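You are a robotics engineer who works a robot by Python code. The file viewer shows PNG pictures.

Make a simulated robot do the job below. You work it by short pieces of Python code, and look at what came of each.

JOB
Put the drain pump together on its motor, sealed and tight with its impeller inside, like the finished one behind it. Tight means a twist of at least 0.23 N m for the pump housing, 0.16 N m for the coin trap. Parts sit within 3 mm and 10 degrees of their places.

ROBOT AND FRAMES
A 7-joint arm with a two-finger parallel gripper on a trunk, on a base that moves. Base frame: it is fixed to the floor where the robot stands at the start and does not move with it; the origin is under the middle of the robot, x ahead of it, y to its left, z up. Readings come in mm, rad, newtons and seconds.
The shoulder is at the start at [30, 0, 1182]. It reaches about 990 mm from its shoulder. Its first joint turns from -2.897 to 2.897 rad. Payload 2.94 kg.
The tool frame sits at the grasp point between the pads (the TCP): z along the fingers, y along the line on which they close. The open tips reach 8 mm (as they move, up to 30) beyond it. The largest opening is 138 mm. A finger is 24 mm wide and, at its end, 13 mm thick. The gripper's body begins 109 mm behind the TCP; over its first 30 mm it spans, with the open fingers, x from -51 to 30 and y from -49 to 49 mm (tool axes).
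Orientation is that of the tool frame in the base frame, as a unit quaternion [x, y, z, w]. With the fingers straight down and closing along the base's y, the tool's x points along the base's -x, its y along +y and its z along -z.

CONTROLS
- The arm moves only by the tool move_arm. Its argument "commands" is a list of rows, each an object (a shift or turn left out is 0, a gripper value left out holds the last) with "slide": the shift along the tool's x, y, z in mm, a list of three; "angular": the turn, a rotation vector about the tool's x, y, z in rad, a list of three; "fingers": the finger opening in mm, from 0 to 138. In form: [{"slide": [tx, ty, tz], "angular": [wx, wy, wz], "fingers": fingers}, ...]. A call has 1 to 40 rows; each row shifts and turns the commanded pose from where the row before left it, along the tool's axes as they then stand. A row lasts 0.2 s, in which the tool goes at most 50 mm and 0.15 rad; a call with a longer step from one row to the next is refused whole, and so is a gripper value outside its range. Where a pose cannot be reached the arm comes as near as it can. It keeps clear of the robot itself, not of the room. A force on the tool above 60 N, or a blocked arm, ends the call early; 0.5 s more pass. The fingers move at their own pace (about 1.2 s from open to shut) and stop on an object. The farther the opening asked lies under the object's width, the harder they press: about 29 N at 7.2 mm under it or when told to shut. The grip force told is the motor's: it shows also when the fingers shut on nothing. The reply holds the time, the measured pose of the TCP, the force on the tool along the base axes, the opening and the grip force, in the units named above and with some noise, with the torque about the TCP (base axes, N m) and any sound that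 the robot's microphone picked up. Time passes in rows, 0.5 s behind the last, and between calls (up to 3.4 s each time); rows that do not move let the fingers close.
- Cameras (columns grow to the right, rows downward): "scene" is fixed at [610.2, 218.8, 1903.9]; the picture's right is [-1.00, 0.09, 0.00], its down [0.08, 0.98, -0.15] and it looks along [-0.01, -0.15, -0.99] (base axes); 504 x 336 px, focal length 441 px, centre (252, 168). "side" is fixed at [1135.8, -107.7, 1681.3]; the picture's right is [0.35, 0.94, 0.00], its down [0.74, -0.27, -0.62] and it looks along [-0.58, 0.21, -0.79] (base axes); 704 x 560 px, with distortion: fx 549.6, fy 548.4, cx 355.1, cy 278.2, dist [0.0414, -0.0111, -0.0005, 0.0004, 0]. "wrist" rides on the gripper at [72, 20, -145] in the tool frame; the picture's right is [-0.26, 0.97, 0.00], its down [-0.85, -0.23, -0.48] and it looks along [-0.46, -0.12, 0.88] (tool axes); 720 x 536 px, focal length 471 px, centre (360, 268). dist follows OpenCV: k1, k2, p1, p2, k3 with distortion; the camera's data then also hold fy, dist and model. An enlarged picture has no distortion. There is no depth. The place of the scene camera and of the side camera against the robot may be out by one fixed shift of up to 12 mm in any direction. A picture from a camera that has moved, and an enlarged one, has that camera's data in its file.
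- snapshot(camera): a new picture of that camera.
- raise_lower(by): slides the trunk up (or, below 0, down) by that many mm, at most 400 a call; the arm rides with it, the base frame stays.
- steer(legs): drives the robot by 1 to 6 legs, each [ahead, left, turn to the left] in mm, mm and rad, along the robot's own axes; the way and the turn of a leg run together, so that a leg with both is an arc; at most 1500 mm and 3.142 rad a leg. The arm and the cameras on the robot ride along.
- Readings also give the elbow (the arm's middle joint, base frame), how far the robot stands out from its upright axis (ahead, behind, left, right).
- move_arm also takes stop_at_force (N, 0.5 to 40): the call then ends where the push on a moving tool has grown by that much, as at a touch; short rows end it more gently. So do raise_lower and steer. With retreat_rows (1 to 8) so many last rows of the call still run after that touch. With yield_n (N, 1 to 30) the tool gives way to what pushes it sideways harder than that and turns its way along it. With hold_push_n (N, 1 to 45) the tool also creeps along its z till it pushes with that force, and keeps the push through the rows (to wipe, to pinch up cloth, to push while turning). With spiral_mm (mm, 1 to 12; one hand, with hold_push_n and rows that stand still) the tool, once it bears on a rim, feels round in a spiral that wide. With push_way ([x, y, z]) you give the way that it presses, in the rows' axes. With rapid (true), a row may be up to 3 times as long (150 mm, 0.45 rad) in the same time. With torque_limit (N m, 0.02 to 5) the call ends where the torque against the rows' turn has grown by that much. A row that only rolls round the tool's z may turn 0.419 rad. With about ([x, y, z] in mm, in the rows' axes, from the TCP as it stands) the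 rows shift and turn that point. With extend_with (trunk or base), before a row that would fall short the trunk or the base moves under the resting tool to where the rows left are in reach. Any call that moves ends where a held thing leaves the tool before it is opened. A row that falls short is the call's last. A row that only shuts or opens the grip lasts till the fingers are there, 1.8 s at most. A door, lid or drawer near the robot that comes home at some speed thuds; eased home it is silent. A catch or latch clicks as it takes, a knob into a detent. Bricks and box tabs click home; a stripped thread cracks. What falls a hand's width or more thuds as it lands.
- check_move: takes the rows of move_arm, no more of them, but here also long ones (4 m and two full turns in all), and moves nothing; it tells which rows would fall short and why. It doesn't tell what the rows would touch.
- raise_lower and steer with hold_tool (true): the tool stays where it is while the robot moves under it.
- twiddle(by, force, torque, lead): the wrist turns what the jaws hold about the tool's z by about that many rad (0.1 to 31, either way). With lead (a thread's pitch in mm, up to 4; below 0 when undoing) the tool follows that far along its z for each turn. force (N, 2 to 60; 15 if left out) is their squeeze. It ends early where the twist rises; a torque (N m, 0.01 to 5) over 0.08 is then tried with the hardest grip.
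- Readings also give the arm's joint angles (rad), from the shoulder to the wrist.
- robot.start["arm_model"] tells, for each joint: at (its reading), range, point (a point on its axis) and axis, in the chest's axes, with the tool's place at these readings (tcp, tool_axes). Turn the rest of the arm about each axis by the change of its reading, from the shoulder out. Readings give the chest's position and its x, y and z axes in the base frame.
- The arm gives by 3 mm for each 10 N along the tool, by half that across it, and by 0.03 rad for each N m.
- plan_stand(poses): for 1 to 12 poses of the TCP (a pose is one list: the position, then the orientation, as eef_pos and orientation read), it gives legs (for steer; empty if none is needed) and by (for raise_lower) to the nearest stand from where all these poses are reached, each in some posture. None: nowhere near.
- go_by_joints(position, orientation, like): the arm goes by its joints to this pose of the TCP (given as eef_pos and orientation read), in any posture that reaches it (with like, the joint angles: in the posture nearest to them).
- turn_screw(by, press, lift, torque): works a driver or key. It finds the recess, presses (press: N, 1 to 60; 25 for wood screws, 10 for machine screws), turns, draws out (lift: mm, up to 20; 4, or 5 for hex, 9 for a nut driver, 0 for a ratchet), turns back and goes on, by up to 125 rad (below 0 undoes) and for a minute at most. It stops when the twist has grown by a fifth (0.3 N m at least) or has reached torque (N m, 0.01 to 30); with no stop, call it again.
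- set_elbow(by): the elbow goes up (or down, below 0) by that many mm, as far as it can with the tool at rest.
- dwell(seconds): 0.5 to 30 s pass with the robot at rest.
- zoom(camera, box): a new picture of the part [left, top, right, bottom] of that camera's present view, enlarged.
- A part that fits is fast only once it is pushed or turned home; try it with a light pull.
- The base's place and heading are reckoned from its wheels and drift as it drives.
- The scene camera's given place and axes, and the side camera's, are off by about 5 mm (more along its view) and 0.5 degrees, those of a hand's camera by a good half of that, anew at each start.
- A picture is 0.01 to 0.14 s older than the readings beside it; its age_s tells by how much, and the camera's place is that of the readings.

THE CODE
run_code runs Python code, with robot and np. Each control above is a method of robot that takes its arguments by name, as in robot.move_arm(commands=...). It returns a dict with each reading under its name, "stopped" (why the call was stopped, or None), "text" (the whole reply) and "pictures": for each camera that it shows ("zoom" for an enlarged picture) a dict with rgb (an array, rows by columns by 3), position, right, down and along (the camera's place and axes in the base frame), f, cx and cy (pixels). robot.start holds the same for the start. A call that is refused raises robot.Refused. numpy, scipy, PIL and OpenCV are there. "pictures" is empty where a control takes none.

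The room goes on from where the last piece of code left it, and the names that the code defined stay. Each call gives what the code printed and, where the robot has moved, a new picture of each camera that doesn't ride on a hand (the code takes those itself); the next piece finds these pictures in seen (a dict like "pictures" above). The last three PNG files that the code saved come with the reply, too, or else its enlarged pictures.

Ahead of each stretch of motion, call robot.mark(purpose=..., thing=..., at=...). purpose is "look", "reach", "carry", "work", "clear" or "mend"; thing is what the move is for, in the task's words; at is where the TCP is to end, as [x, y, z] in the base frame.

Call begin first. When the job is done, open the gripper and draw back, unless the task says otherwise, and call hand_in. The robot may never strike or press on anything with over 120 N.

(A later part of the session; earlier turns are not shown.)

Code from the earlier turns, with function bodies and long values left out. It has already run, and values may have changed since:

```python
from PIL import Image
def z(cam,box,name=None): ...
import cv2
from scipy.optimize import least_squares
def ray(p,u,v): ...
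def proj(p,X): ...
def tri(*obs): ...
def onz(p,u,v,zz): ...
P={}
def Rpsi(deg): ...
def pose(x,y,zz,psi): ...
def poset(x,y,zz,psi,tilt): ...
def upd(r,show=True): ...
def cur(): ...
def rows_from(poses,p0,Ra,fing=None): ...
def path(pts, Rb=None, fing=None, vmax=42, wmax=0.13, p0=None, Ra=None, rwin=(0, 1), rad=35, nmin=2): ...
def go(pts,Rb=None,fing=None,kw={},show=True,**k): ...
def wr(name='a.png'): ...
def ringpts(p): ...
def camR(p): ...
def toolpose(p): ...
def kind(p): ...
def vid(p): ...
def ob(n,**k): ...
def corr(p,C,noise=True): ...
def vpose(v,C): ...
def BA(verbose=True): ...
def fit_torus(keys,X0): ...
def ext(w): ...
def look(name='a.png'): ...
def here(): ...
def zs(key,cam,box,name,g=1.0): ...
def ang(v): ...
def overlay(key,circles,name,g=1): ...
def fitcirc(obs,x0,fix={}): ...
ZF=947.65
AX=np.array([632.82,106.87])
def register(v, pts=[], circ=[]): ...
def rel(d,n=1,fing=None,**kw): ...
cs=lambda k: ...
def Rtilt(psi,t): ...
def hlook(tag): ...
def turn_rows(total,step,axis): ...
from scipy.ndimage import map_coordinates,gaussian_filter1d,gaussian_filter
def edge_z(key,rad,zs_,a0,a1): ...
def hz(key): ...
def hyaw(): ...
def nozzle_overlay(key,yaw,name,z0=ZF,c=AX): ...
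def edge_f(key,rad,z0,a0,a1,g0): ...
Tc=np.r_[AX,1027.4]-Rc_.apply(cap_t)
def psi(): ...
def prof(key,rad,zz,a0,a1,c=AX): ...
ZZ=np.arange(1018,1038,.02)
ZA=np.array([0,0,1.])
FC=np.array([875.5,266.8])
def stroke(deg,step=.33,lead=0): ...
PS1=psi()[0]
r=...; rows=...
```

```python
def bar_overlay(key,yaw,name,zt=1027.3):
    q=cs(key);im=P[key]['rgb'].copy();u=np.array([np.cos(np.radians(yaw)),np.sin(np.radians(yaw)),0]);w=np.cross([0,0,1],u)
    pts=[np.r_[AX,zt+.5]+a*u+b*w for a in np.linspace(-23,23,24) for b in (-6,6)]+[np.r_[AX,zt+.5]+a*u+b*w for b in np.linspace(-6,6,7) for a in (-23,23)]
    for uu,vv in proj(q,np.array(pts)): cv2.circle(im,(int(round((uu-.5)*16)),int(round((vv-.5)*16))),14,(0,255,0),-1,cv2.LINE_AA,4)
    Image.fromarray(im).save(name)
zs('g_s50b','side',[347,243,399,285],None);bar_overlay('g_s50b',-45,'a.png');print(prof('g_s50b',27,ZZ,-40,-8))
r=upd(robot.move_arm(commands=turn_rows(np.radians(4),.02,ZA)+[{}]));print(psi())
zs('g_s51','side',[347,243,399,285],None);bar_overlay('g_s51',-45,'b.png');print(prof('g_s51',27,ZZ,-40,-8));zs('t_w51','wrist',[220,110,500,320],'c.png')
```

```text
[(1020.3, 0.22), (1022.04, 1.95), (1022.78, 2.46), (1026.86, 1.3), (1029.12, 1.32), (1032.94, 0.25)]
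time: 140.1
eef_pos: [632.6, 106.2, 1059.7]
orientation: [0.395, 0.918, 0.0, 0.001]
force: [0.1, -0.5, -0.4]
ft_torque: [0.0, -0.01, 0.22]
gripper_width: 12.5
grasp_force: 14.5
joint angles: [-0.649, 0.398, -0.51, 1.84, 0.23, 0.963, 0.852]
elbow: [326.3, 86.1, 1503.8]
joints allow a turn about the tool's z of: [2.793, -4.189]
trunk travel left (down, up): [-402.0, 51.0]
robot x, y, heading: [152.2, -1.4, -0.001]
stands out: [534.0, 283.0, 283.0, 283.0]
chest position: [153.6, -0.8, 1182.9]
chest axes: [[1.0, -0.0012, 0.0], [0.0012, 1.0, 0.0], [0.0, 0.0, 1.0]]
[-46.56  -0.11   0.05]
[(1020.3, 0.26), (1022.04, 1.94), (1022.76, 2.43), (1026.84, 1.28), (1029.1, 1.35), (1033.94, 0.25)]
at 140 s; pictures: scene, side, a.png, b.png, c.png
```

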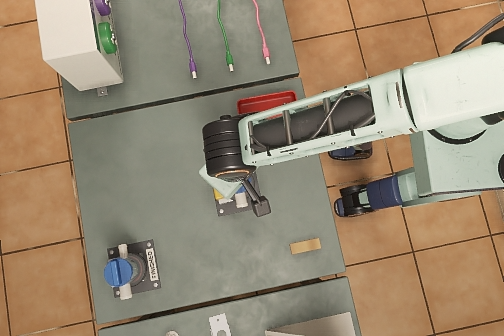

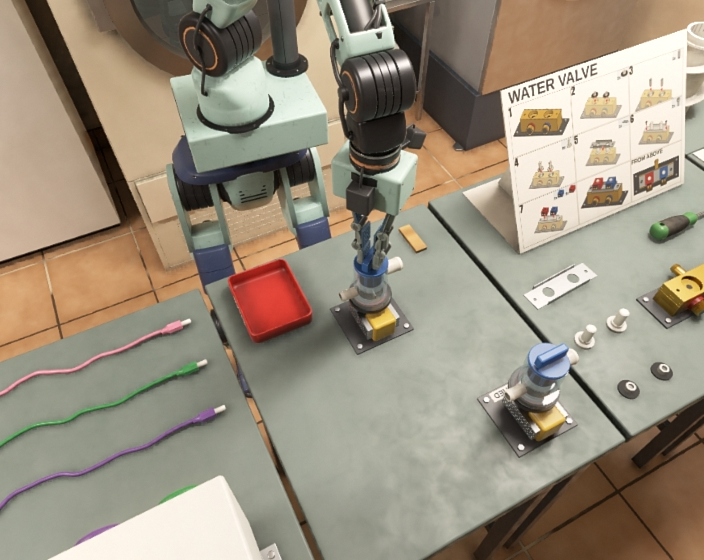

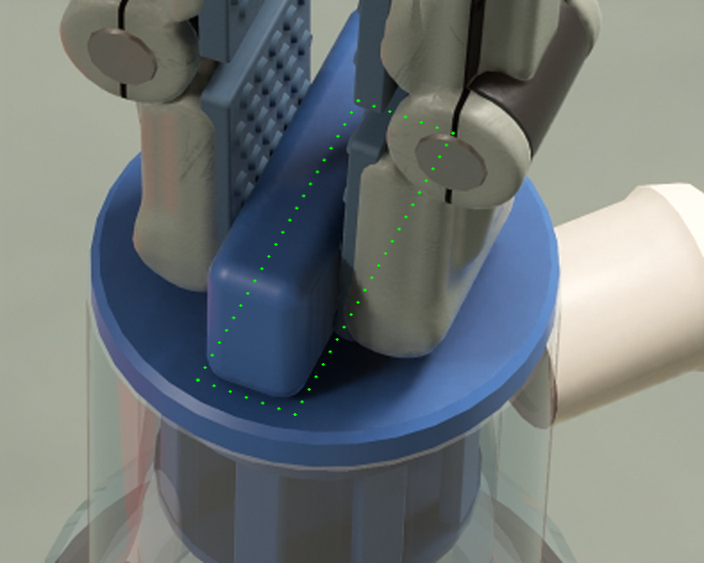

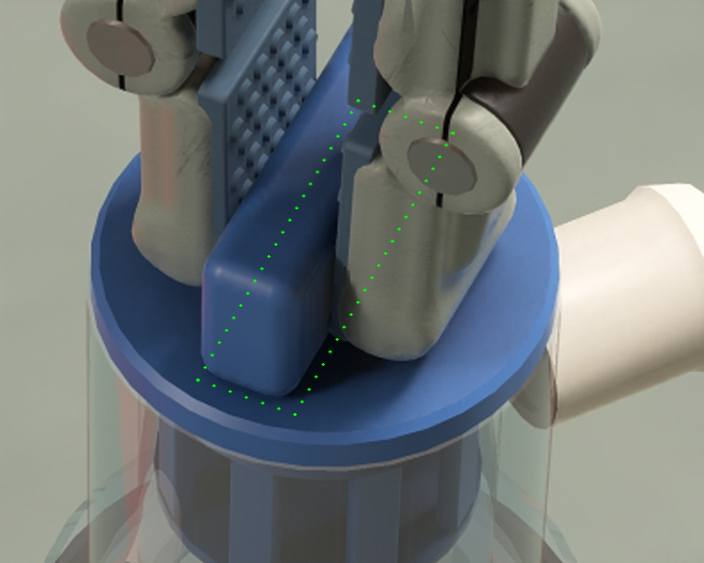

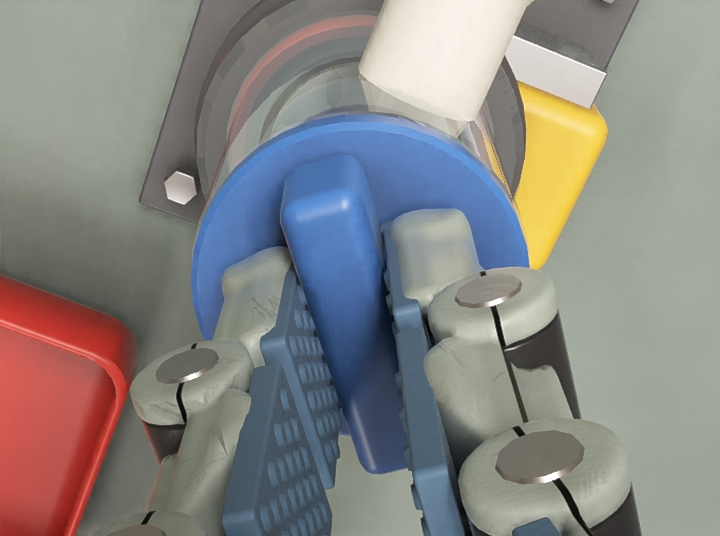

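```python
r=upd(robot.move_arm(commands=[dict(row,fingers=0) for row in turn_rows(np.radians(3),.026,ZA)]));print(psi())
zs('g_s52','side',[347,243,399,285],None);bar_overlay('g_s52',psi()[0],'b.png',1028.3);print(prof('g_s52',27,ZZ,-40,-8));zs('t_w52','wrist',[220,110,500,320],'c.png')
```

```text
time: 141.0
eef_pos: [632.6, 106.2, 1059.7]
orientation: [0.418, 0.909, 0.0, 0.0]
force: [-0.4, 0.4, 0.4]
ft_torque: [0.0, 0.01, 0.29]
gripper_width: 12.5
grasp_force: 28.6
joint angles: [-0.656, 0.4, -0.518, 1.84, 0.236, 0.963, 0.897]
elbow: [327.9, 88.3, 1503.7]
joints allow a turn about the tool's z of: [2.793, -5.061]
trunk travel left (down, up): [-402.0, 51.0]
robot x, y, heading: [152.2, -1.4, -0.001]
stands out: [535.0, 283.0, 283.0, 283.0]
chest position: [153.6, -0.7, 1182.9]
chest axes: [[1.0, -0.0012, 0.0], [0.0012, 1.0, 0.0], [0.0, 0.0, 1.0]]
[-49.39   0.     0.  ]
[(1020.26, 0.28), (1022.02, 1.94), (1022.74, 2.39), (1026.8, 1.27), (1029.08, 1.34), (1033.3, 0.23)]
at 141 s; pictures: scene, side, b.png, c.png
```

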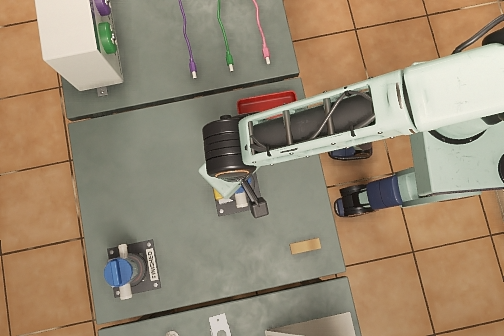

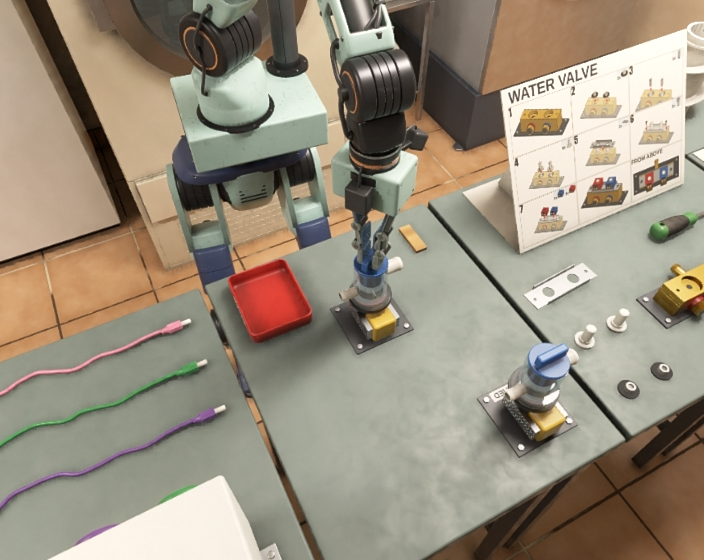

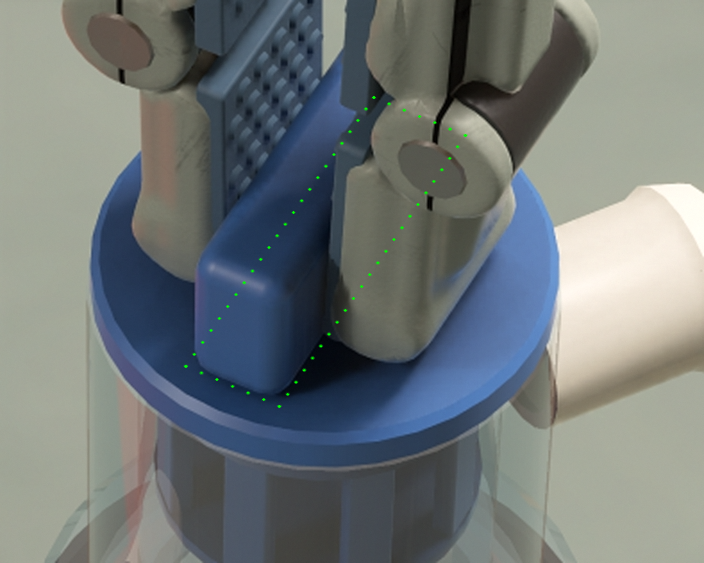

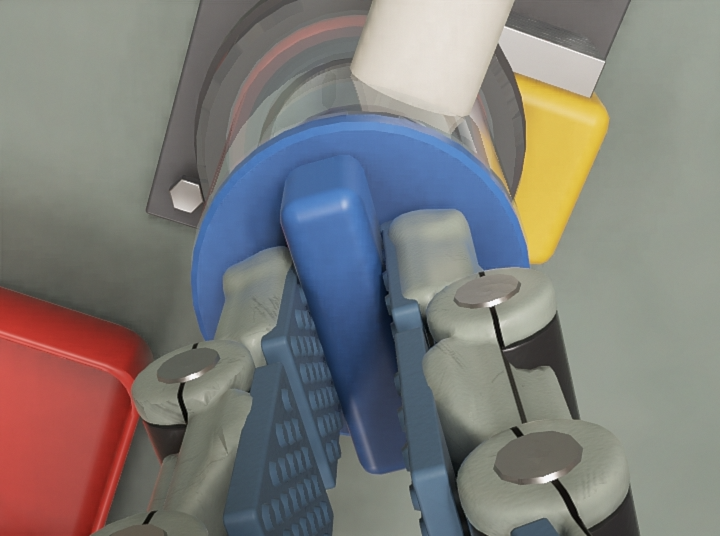

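```python
r=upd(robot.move_arm(commands=turn_rows(np.radians(5),.03,ZA)),False);print(psi(),r['force'],r['ft_torque'],r['gripper_width'],r['stopped']);print([l for l in r['text'].split('\n') if 'sound' in l or 'hear' in l])
zs('g_s53','side',[347,243,399,285],None);bar_overlay('g_s53',psi()[0],'b.png',1028.3);print(prof('g_s53',27,ZZ,-40,-8))
```

```text
[-54.51  -0.15  -0.05] [-0.3, -0.9, 0.5] [-0.01, 0.02, 0.28] 12.5 None
[]
[(1020.3, 0.28), (1022.04, 1.96), (1022.72, 2.42), (1026.78, 1.25), (1029.04, 1.37), (1034.44, 0.21)]
at 142 s; pictures: scene, side, b.png
```

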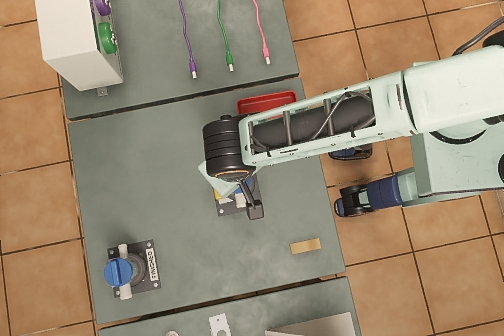

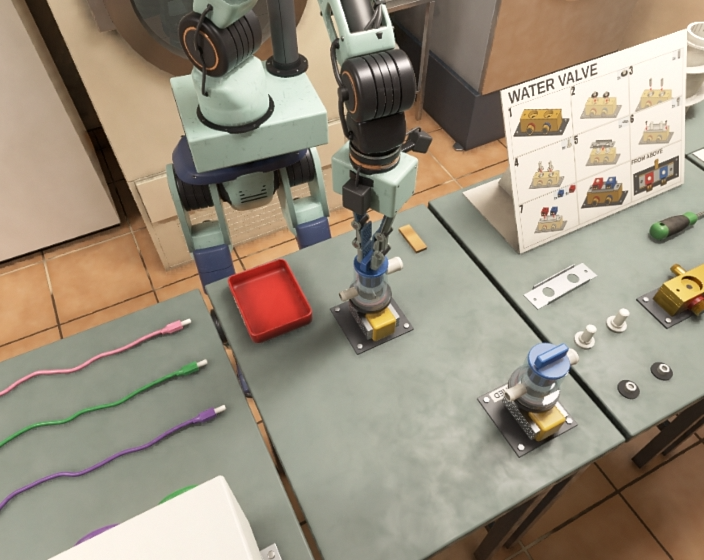

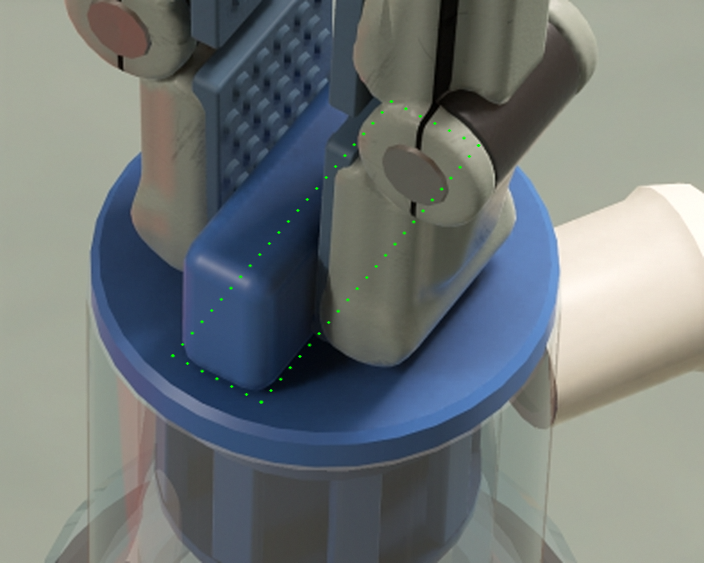

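```python
r=upd(robot.move_arm(commands=turn_rows(np.radians(28.5),.028,ZA),torque_limit=0.15));print(psi(),540+PS1-psi()[0])
zs('g_s54','side',[347,243,399,285],None);bar_overlay('g_s54',psi()[0],'b.png',1028.3);print(prof('g_s54',27,ZZ,-40,-8))
zs('g_s54b','side',[340,235,420,315],None);nozzle_overlay('g_s54b',96.6,'a.png')
```

```text
time: 142.8
eef_pos: [632.5, 106.2, 1059.6]
orientation: [0.475, 0.88, -0.001, 0.001]
force: [0.4, -0.3, 0.9]
ft_torque: [0.01, 0.02, 0.17]
gripper_width: 12.5
grasp_force: 29.2
joint angles: [-0.674, 0.403, -0.541, 1.84, 0.246, 0.967, 1.018]
elbow: [324.8, 91.1, 1502.3]
joints allow a turn about the tool's z of: [2.618, -4.363]
trunk travel left (down, up): [-402.0, 51.0]
robot x, y, heading: [152.2, -1.4, -0.001]
stands out: [535.0, 283.0, 283.0, 283.0]
chest position: [153.6, -0.7, 1182.9]
chest axes: [[1.0, -0.0013, 0.0], [0.0013, 1.0, 0.0], [0.0, 0.0, 1.0]]
stopped in row 4: the torque grew by the amount asked; the commanded pose is now the measured one
[-56.72  -0.16  -0.05] 721.6914789574795
[(1020.3, 0.25), (1022.02, 1.95), (1022.7, 2.37), (1026.76, 1.27), (1029.0, 1.38), (1034.7, 0.22)]
at 143 s; pictures: scene, side, b.png, a.png
```

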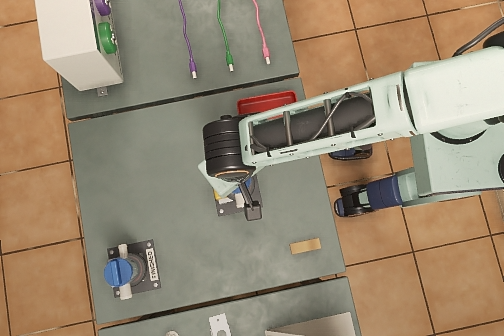

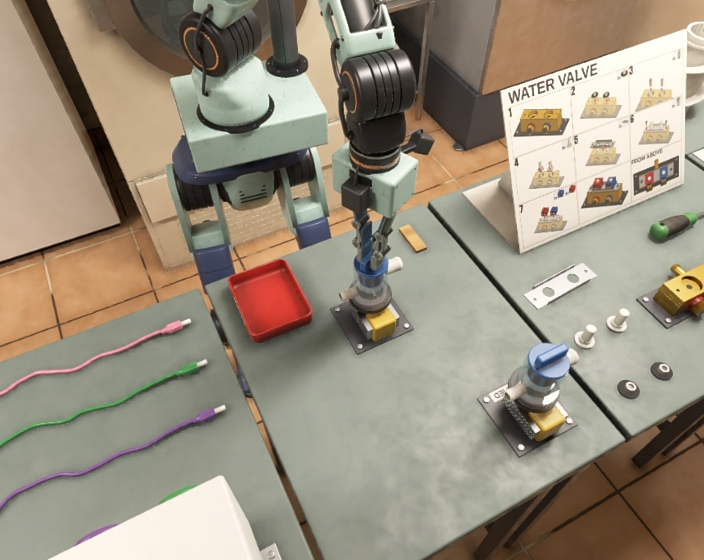

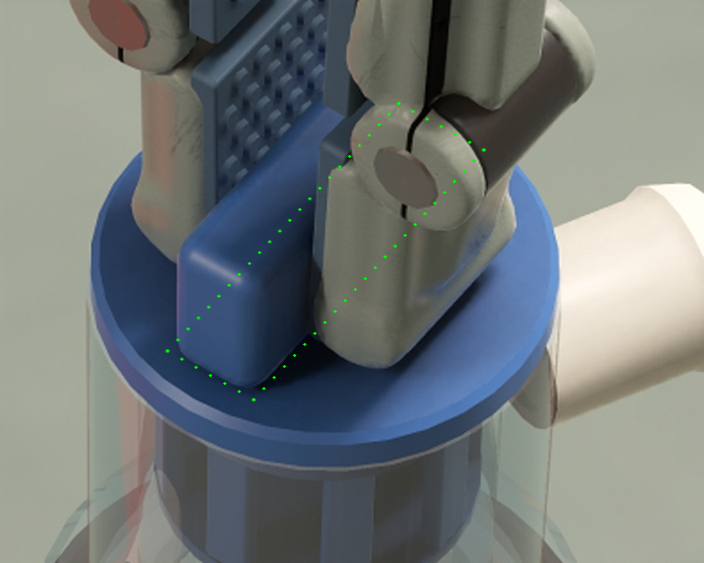

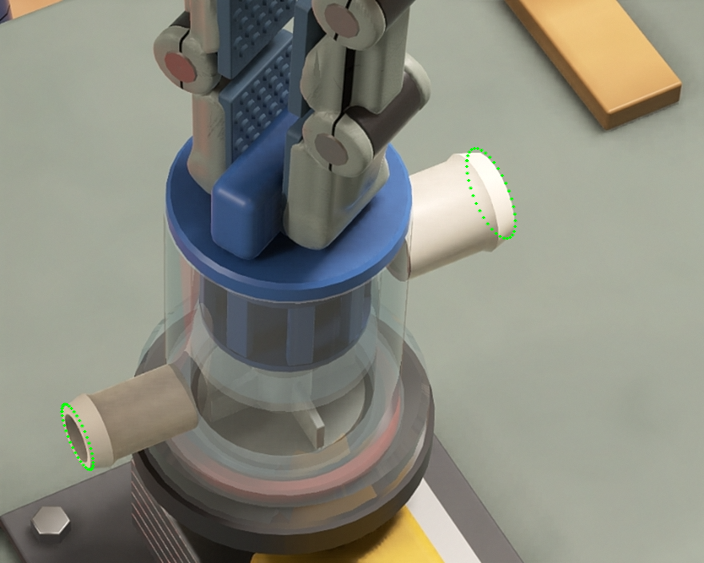

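```python
r=upd(robot.move_arm(commands=turn_rows(np.radians(1.0),.009,ZA)+[{}]));print(psi(),540+PS1-psi()[0])
zs('g_s55','side',[347,243,399,285],None);bar_overlay('g_s55',-56.72,'b.png',1028.3);print(prof('g_s55',27,ZZ,-40,-8))
```

```text
time: 143.4
eef_pos: [632.5, 106.2, 1059.6]
orientation: [0.475, 0.88, -0.001, 0.001]
force: [-0.8, -1.7, 0.4]
ft_torque: [0.05, 0.0, 0.52]
gripper_width: 12.5
grasp_force: 29.6
joint angles: [-0.674, 0.403, -0.541, 1.84, 0.246, 0.967, 1.018]
elbow: [324.8, 91.1, 1502.3]
joints allow a turn about the tool's z of: [2.618, -4.363]
trunk travel left (down, up): [-402.0, 51.0]
robot x, y, heading: [152.2, -1.4, -0.001]
stands out: [535.0, 283.0, 283.0, 283.0]
chest position: [153.6, -0.8, 1182.9]
chest axes: [[1.0, -0.0012, 0.0], [0.0012, 1.0, 0.0], [0.0, 0.0, 1.0]]
[-56.72  -0.16  -0.05] 721.6914789574795
[(1020.32, 0.26), (1022.02, 1.96), (1022.7, 2.38), (1026.76, 1.27), (1029.02, 1.38), (1034.92, 0.22)]
at 143 s; pictures: scene, side, b.png
```

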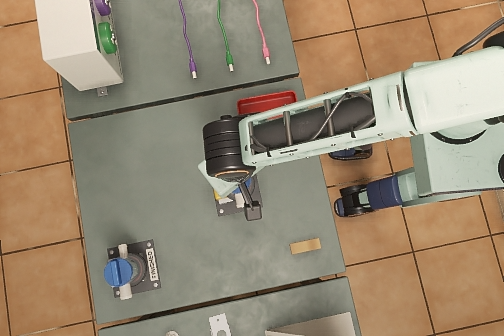

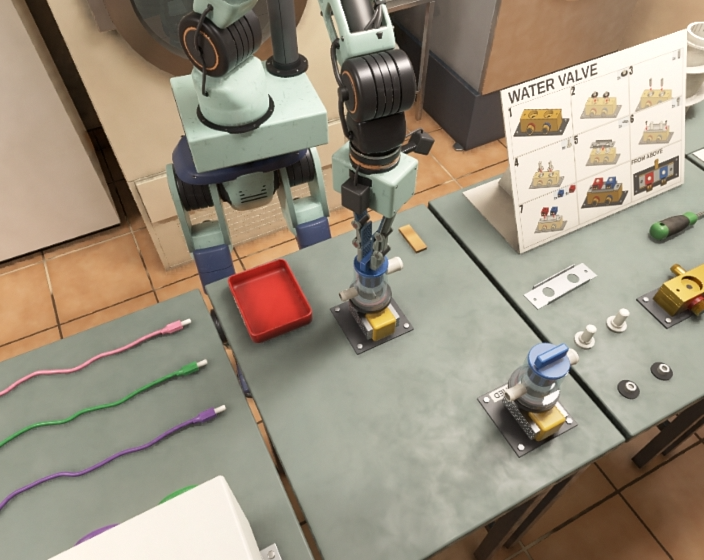

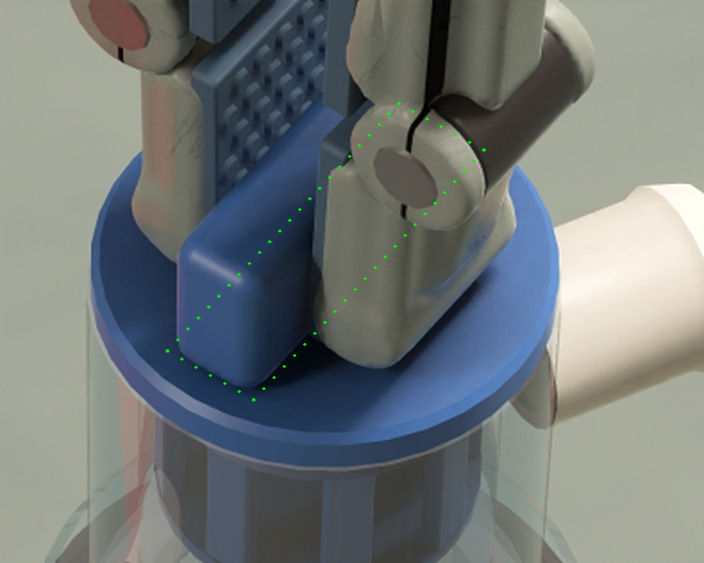

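```python
def red_edge_pts(key,c,thr=None,arcs=None,zc=949.7):
    # sub-pixel edges of the red band along radial lines
    q=cs(key);im=gaussian_filter(P[key]['rgb'].astype(float),(.8,.8,0));red=(im[...,0]-(im[...,1]+im[...,2])/2)/(im.sum(2)/3+10);out=[]
    for a in np.radians(np.concatenate([np.arange(a0,a1,3.) for a0,a1 in arcs])):
        rr=np.arange(20,32,.03);uv=proj(q,np.c_[c[0]+rr*np.cos(a),c[1]+rr*np.sin(a),0*rr+zc]);p_=map_coordinates(red,[uv[:,1]-.5,uv[:,0]-.5],order=1);g=gaussian_filter1d(p_,4,order=1)
        out+=[uv[g.argmax()],uv[g.argmin()]]
    return np.array(out)
def fit_torus2(d,X0,fix=None):
    def res(x):
        r=[]
        for k,c in d.items():
            q=cs(k);a=np.linspace(0,2*np.pi,720);ring=x[:3]+x[3]*np.stack([np.cos(a),np.sin(a),0*a],1)-q['position']
            D=np.array([ray(q,*uv)[1] for uv in c]);t=D@ring.T;r+=list(np.sqrt(np.maximum((ring**2).sum(1)[None]-t**2,0)).min(1)-x[4])
        return np.array(r)
    s=least_squares(res,np.r_[X0,26,2],loss='cauchy',f_scale=.15);return s.x,np.median(abs(s.fun))
d={'o_s7':red_edge_pts('o_s7',AX,arcs=[(0,360)]),'o_sc7':red_edge_pts('o_sc7',AX,arcs=[(0,360)]),'o_w7':red_edge_pts('o_w7',AX,arcs=[(30,310)]),'m_w10':red_edge_pts('m_w10',AX,arcs=[(110,260)])}
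print('all',fit_torus2(d,[*AX,950]))
print('side+w7',fit_torus2({k:d[k] for k in ('o_s7','o_w7')},[*AX,950]))
print('side+scene',fit_torus2({k:d[k] for k in ('o_s7','o_sc7')},[*AX,950]))
zs('k_s2','side',[350,275,396,312],'a.png');zs('k_f2','side',[508,372,560,414],'b.png')
for key,c,z0 in (('o_s7',AX,ZF),('k_s2',AX,ZF),('k_f2',FC,948.4)):
    q=cs(key);a0=ang(q['position'][:2]-c)
    print(key,[(round(h_-z0,2),g_) for h_,g_ in prof(key,26,z0+np.arange(-8,22,.02),a0-22.5,a0,c=c)])
```

```text
all (array([632.48, 107.34, 950.64,  25.8 ,   2.35]), np.float64(0.15287243013571716))
side+w7 (array([632.51, 107.21, 950.29,  25.82,   2.57]), np.float64(0.15135928025212464))
side+scene (array([632.47, 107.39, 950.57,  25.82,   2.31]), np.float64(0.12169154325311005))
o_s7 [(-2.6, 0.61), (-1.02, 1.14), (4.22, 1.3), (7.76, 3.14), (10.24, 0.75)]
k_s2 [(-4.72, 0.18), (-3.58, 0.7), (-1.86, 0.31), (1.26, 1.68), (6.86, 0.83), (7.92, 0.35), (11.5, 0.48), (13.62, 0.4), (17.16, 1.5)]
k_f2 [(-5.78, 0.55), (-4.7, 0.5), (-2.46, 0.17), (-0.22, 0.65), (0.76, 0.9), (3.14, 0.13), (7.52, 0.13), (8.46, 0.65), (11.84, 0.29), (13.08, 0.34), (18.64, 0.94)]
at 143 s; pictures: a.png, b.png
```

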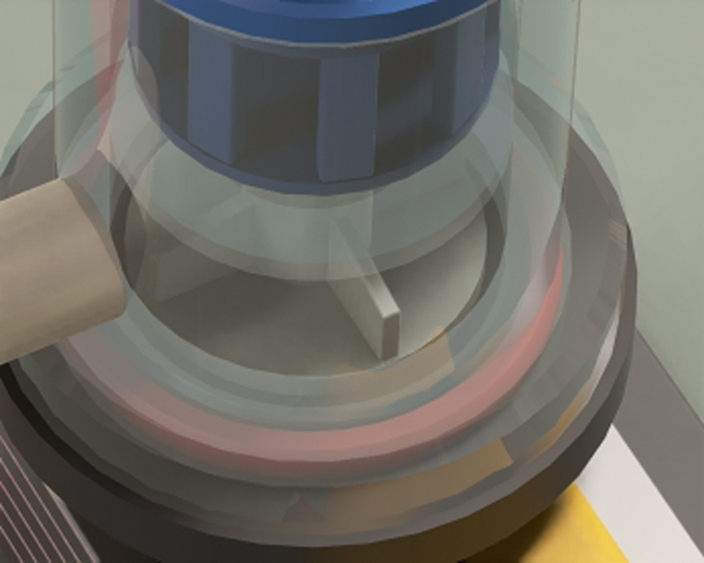

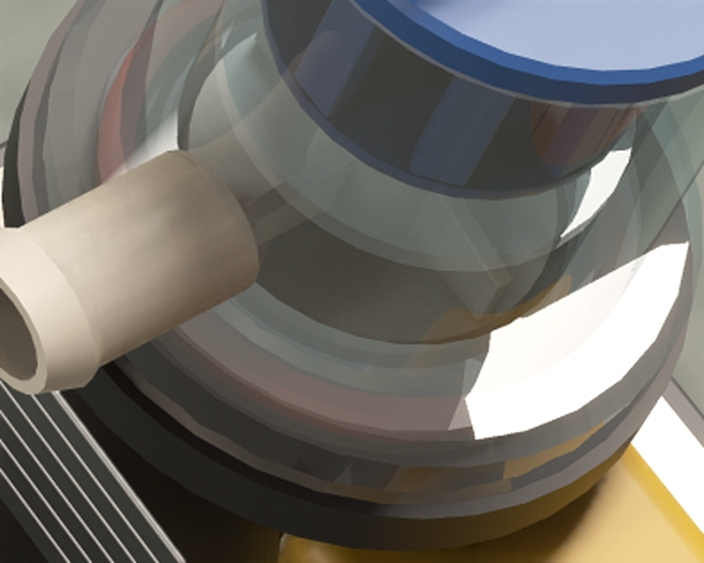

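```python
robot.mark(purpose='clear',thing='coin trap',at=[530,40,1190])
r=upd(robot.move_arm(commands=[{'fingers':40}]),False);print(r['force'],r['ft_torque'],r['gripper_width'])
r=go([[632.5,106.2,1140],[530,40,1190]],None,100,rad=40,vmax=36)
zs('e_s','side',[325,235,430,355],'a.png');zs('e_sc','scene',[195,148,285,218],'b.png');zs('e_s2','side',[347,243,399,285],None)
print(prof('e_s2',27,ZZ,-40,-8));zs('e_s3','side',[340,235,420,315],None);nozzle_overlay('e_s3',96.6,'c.png')
```

```text
[-0.5, -0.7, -0.5] [-0.02, 0.03, 0.0] 39.9
time: 146.3
eef_pos: [531.1, 39.8, 1188.3]
orientation: [0.485, 0.874, 0.0, -0.001]
force: [-0.6, -0.1, 0.0]
ft_torque: [0.03, 0.01, 0.0]
gripper_width: 100.1
grasp_force: 0.0
joint angles: [-0.733, -0.086, -0.581, 1.979, -0.049, 1.236, 1.178]
elbow: [196.4, -15.4, 1542.3]
joints allow a turn about the tool's z of: [1.745, -5.236]
trunk travel left (down, up): [-402.0, 51.0]
robot x, y, heading: [152.2, -1.4, -0.001]
stands out: [443.0, 283.0, 283.0, 283.0]
chest position: [153.7, -0.7, 1182.9]
chest axes: [[1.0, -0.0012, -0.0001], [0.0012, 1.0, 0.0], [0.0001, 0.0, 1.0]]
[(1020.34, 0.29), (1022.02, 1.95), (1022.7, 2.36), (1026.72, 3.58), (1029.02, 1.61)]
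at 146 s; pictures: scene, side, a.png, b.png, c.png
```

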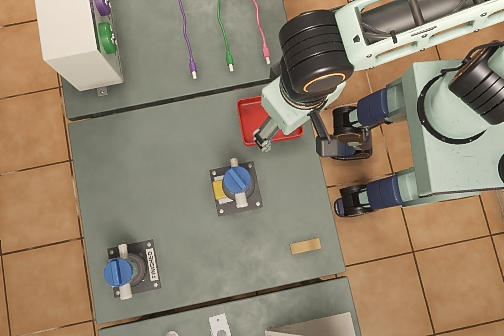

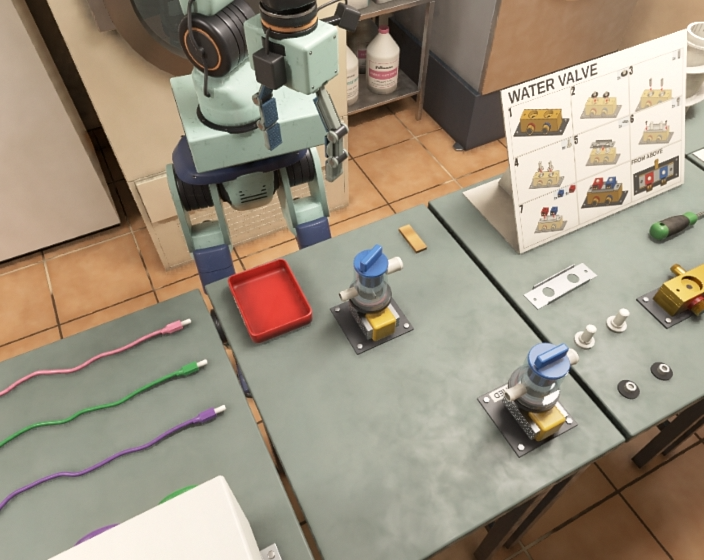

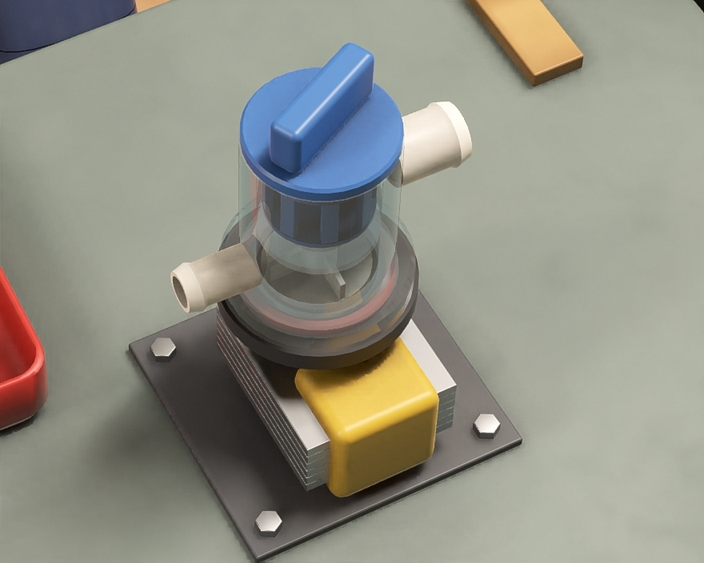

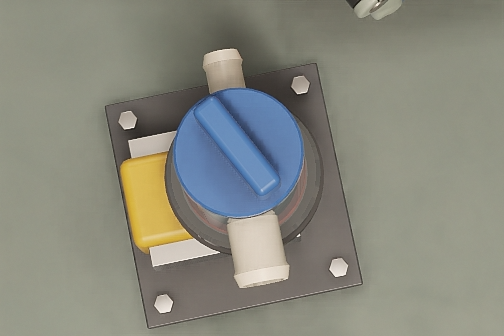

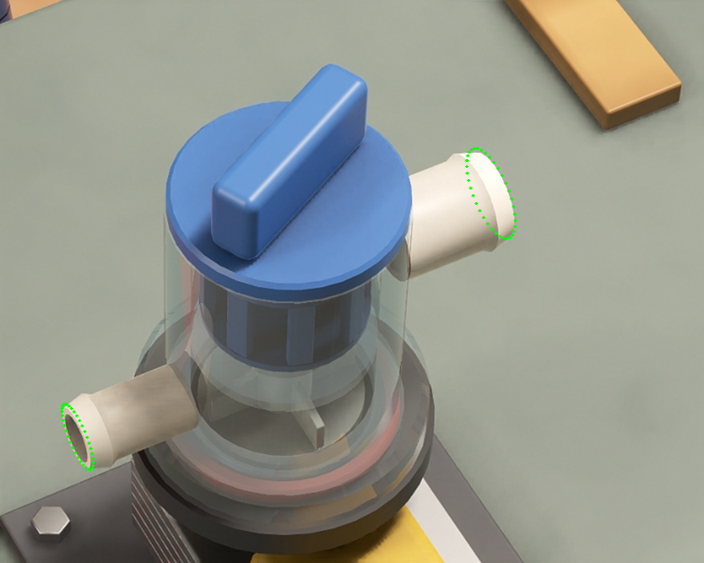

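Request:
hand_in()

```text
Handed in.
```

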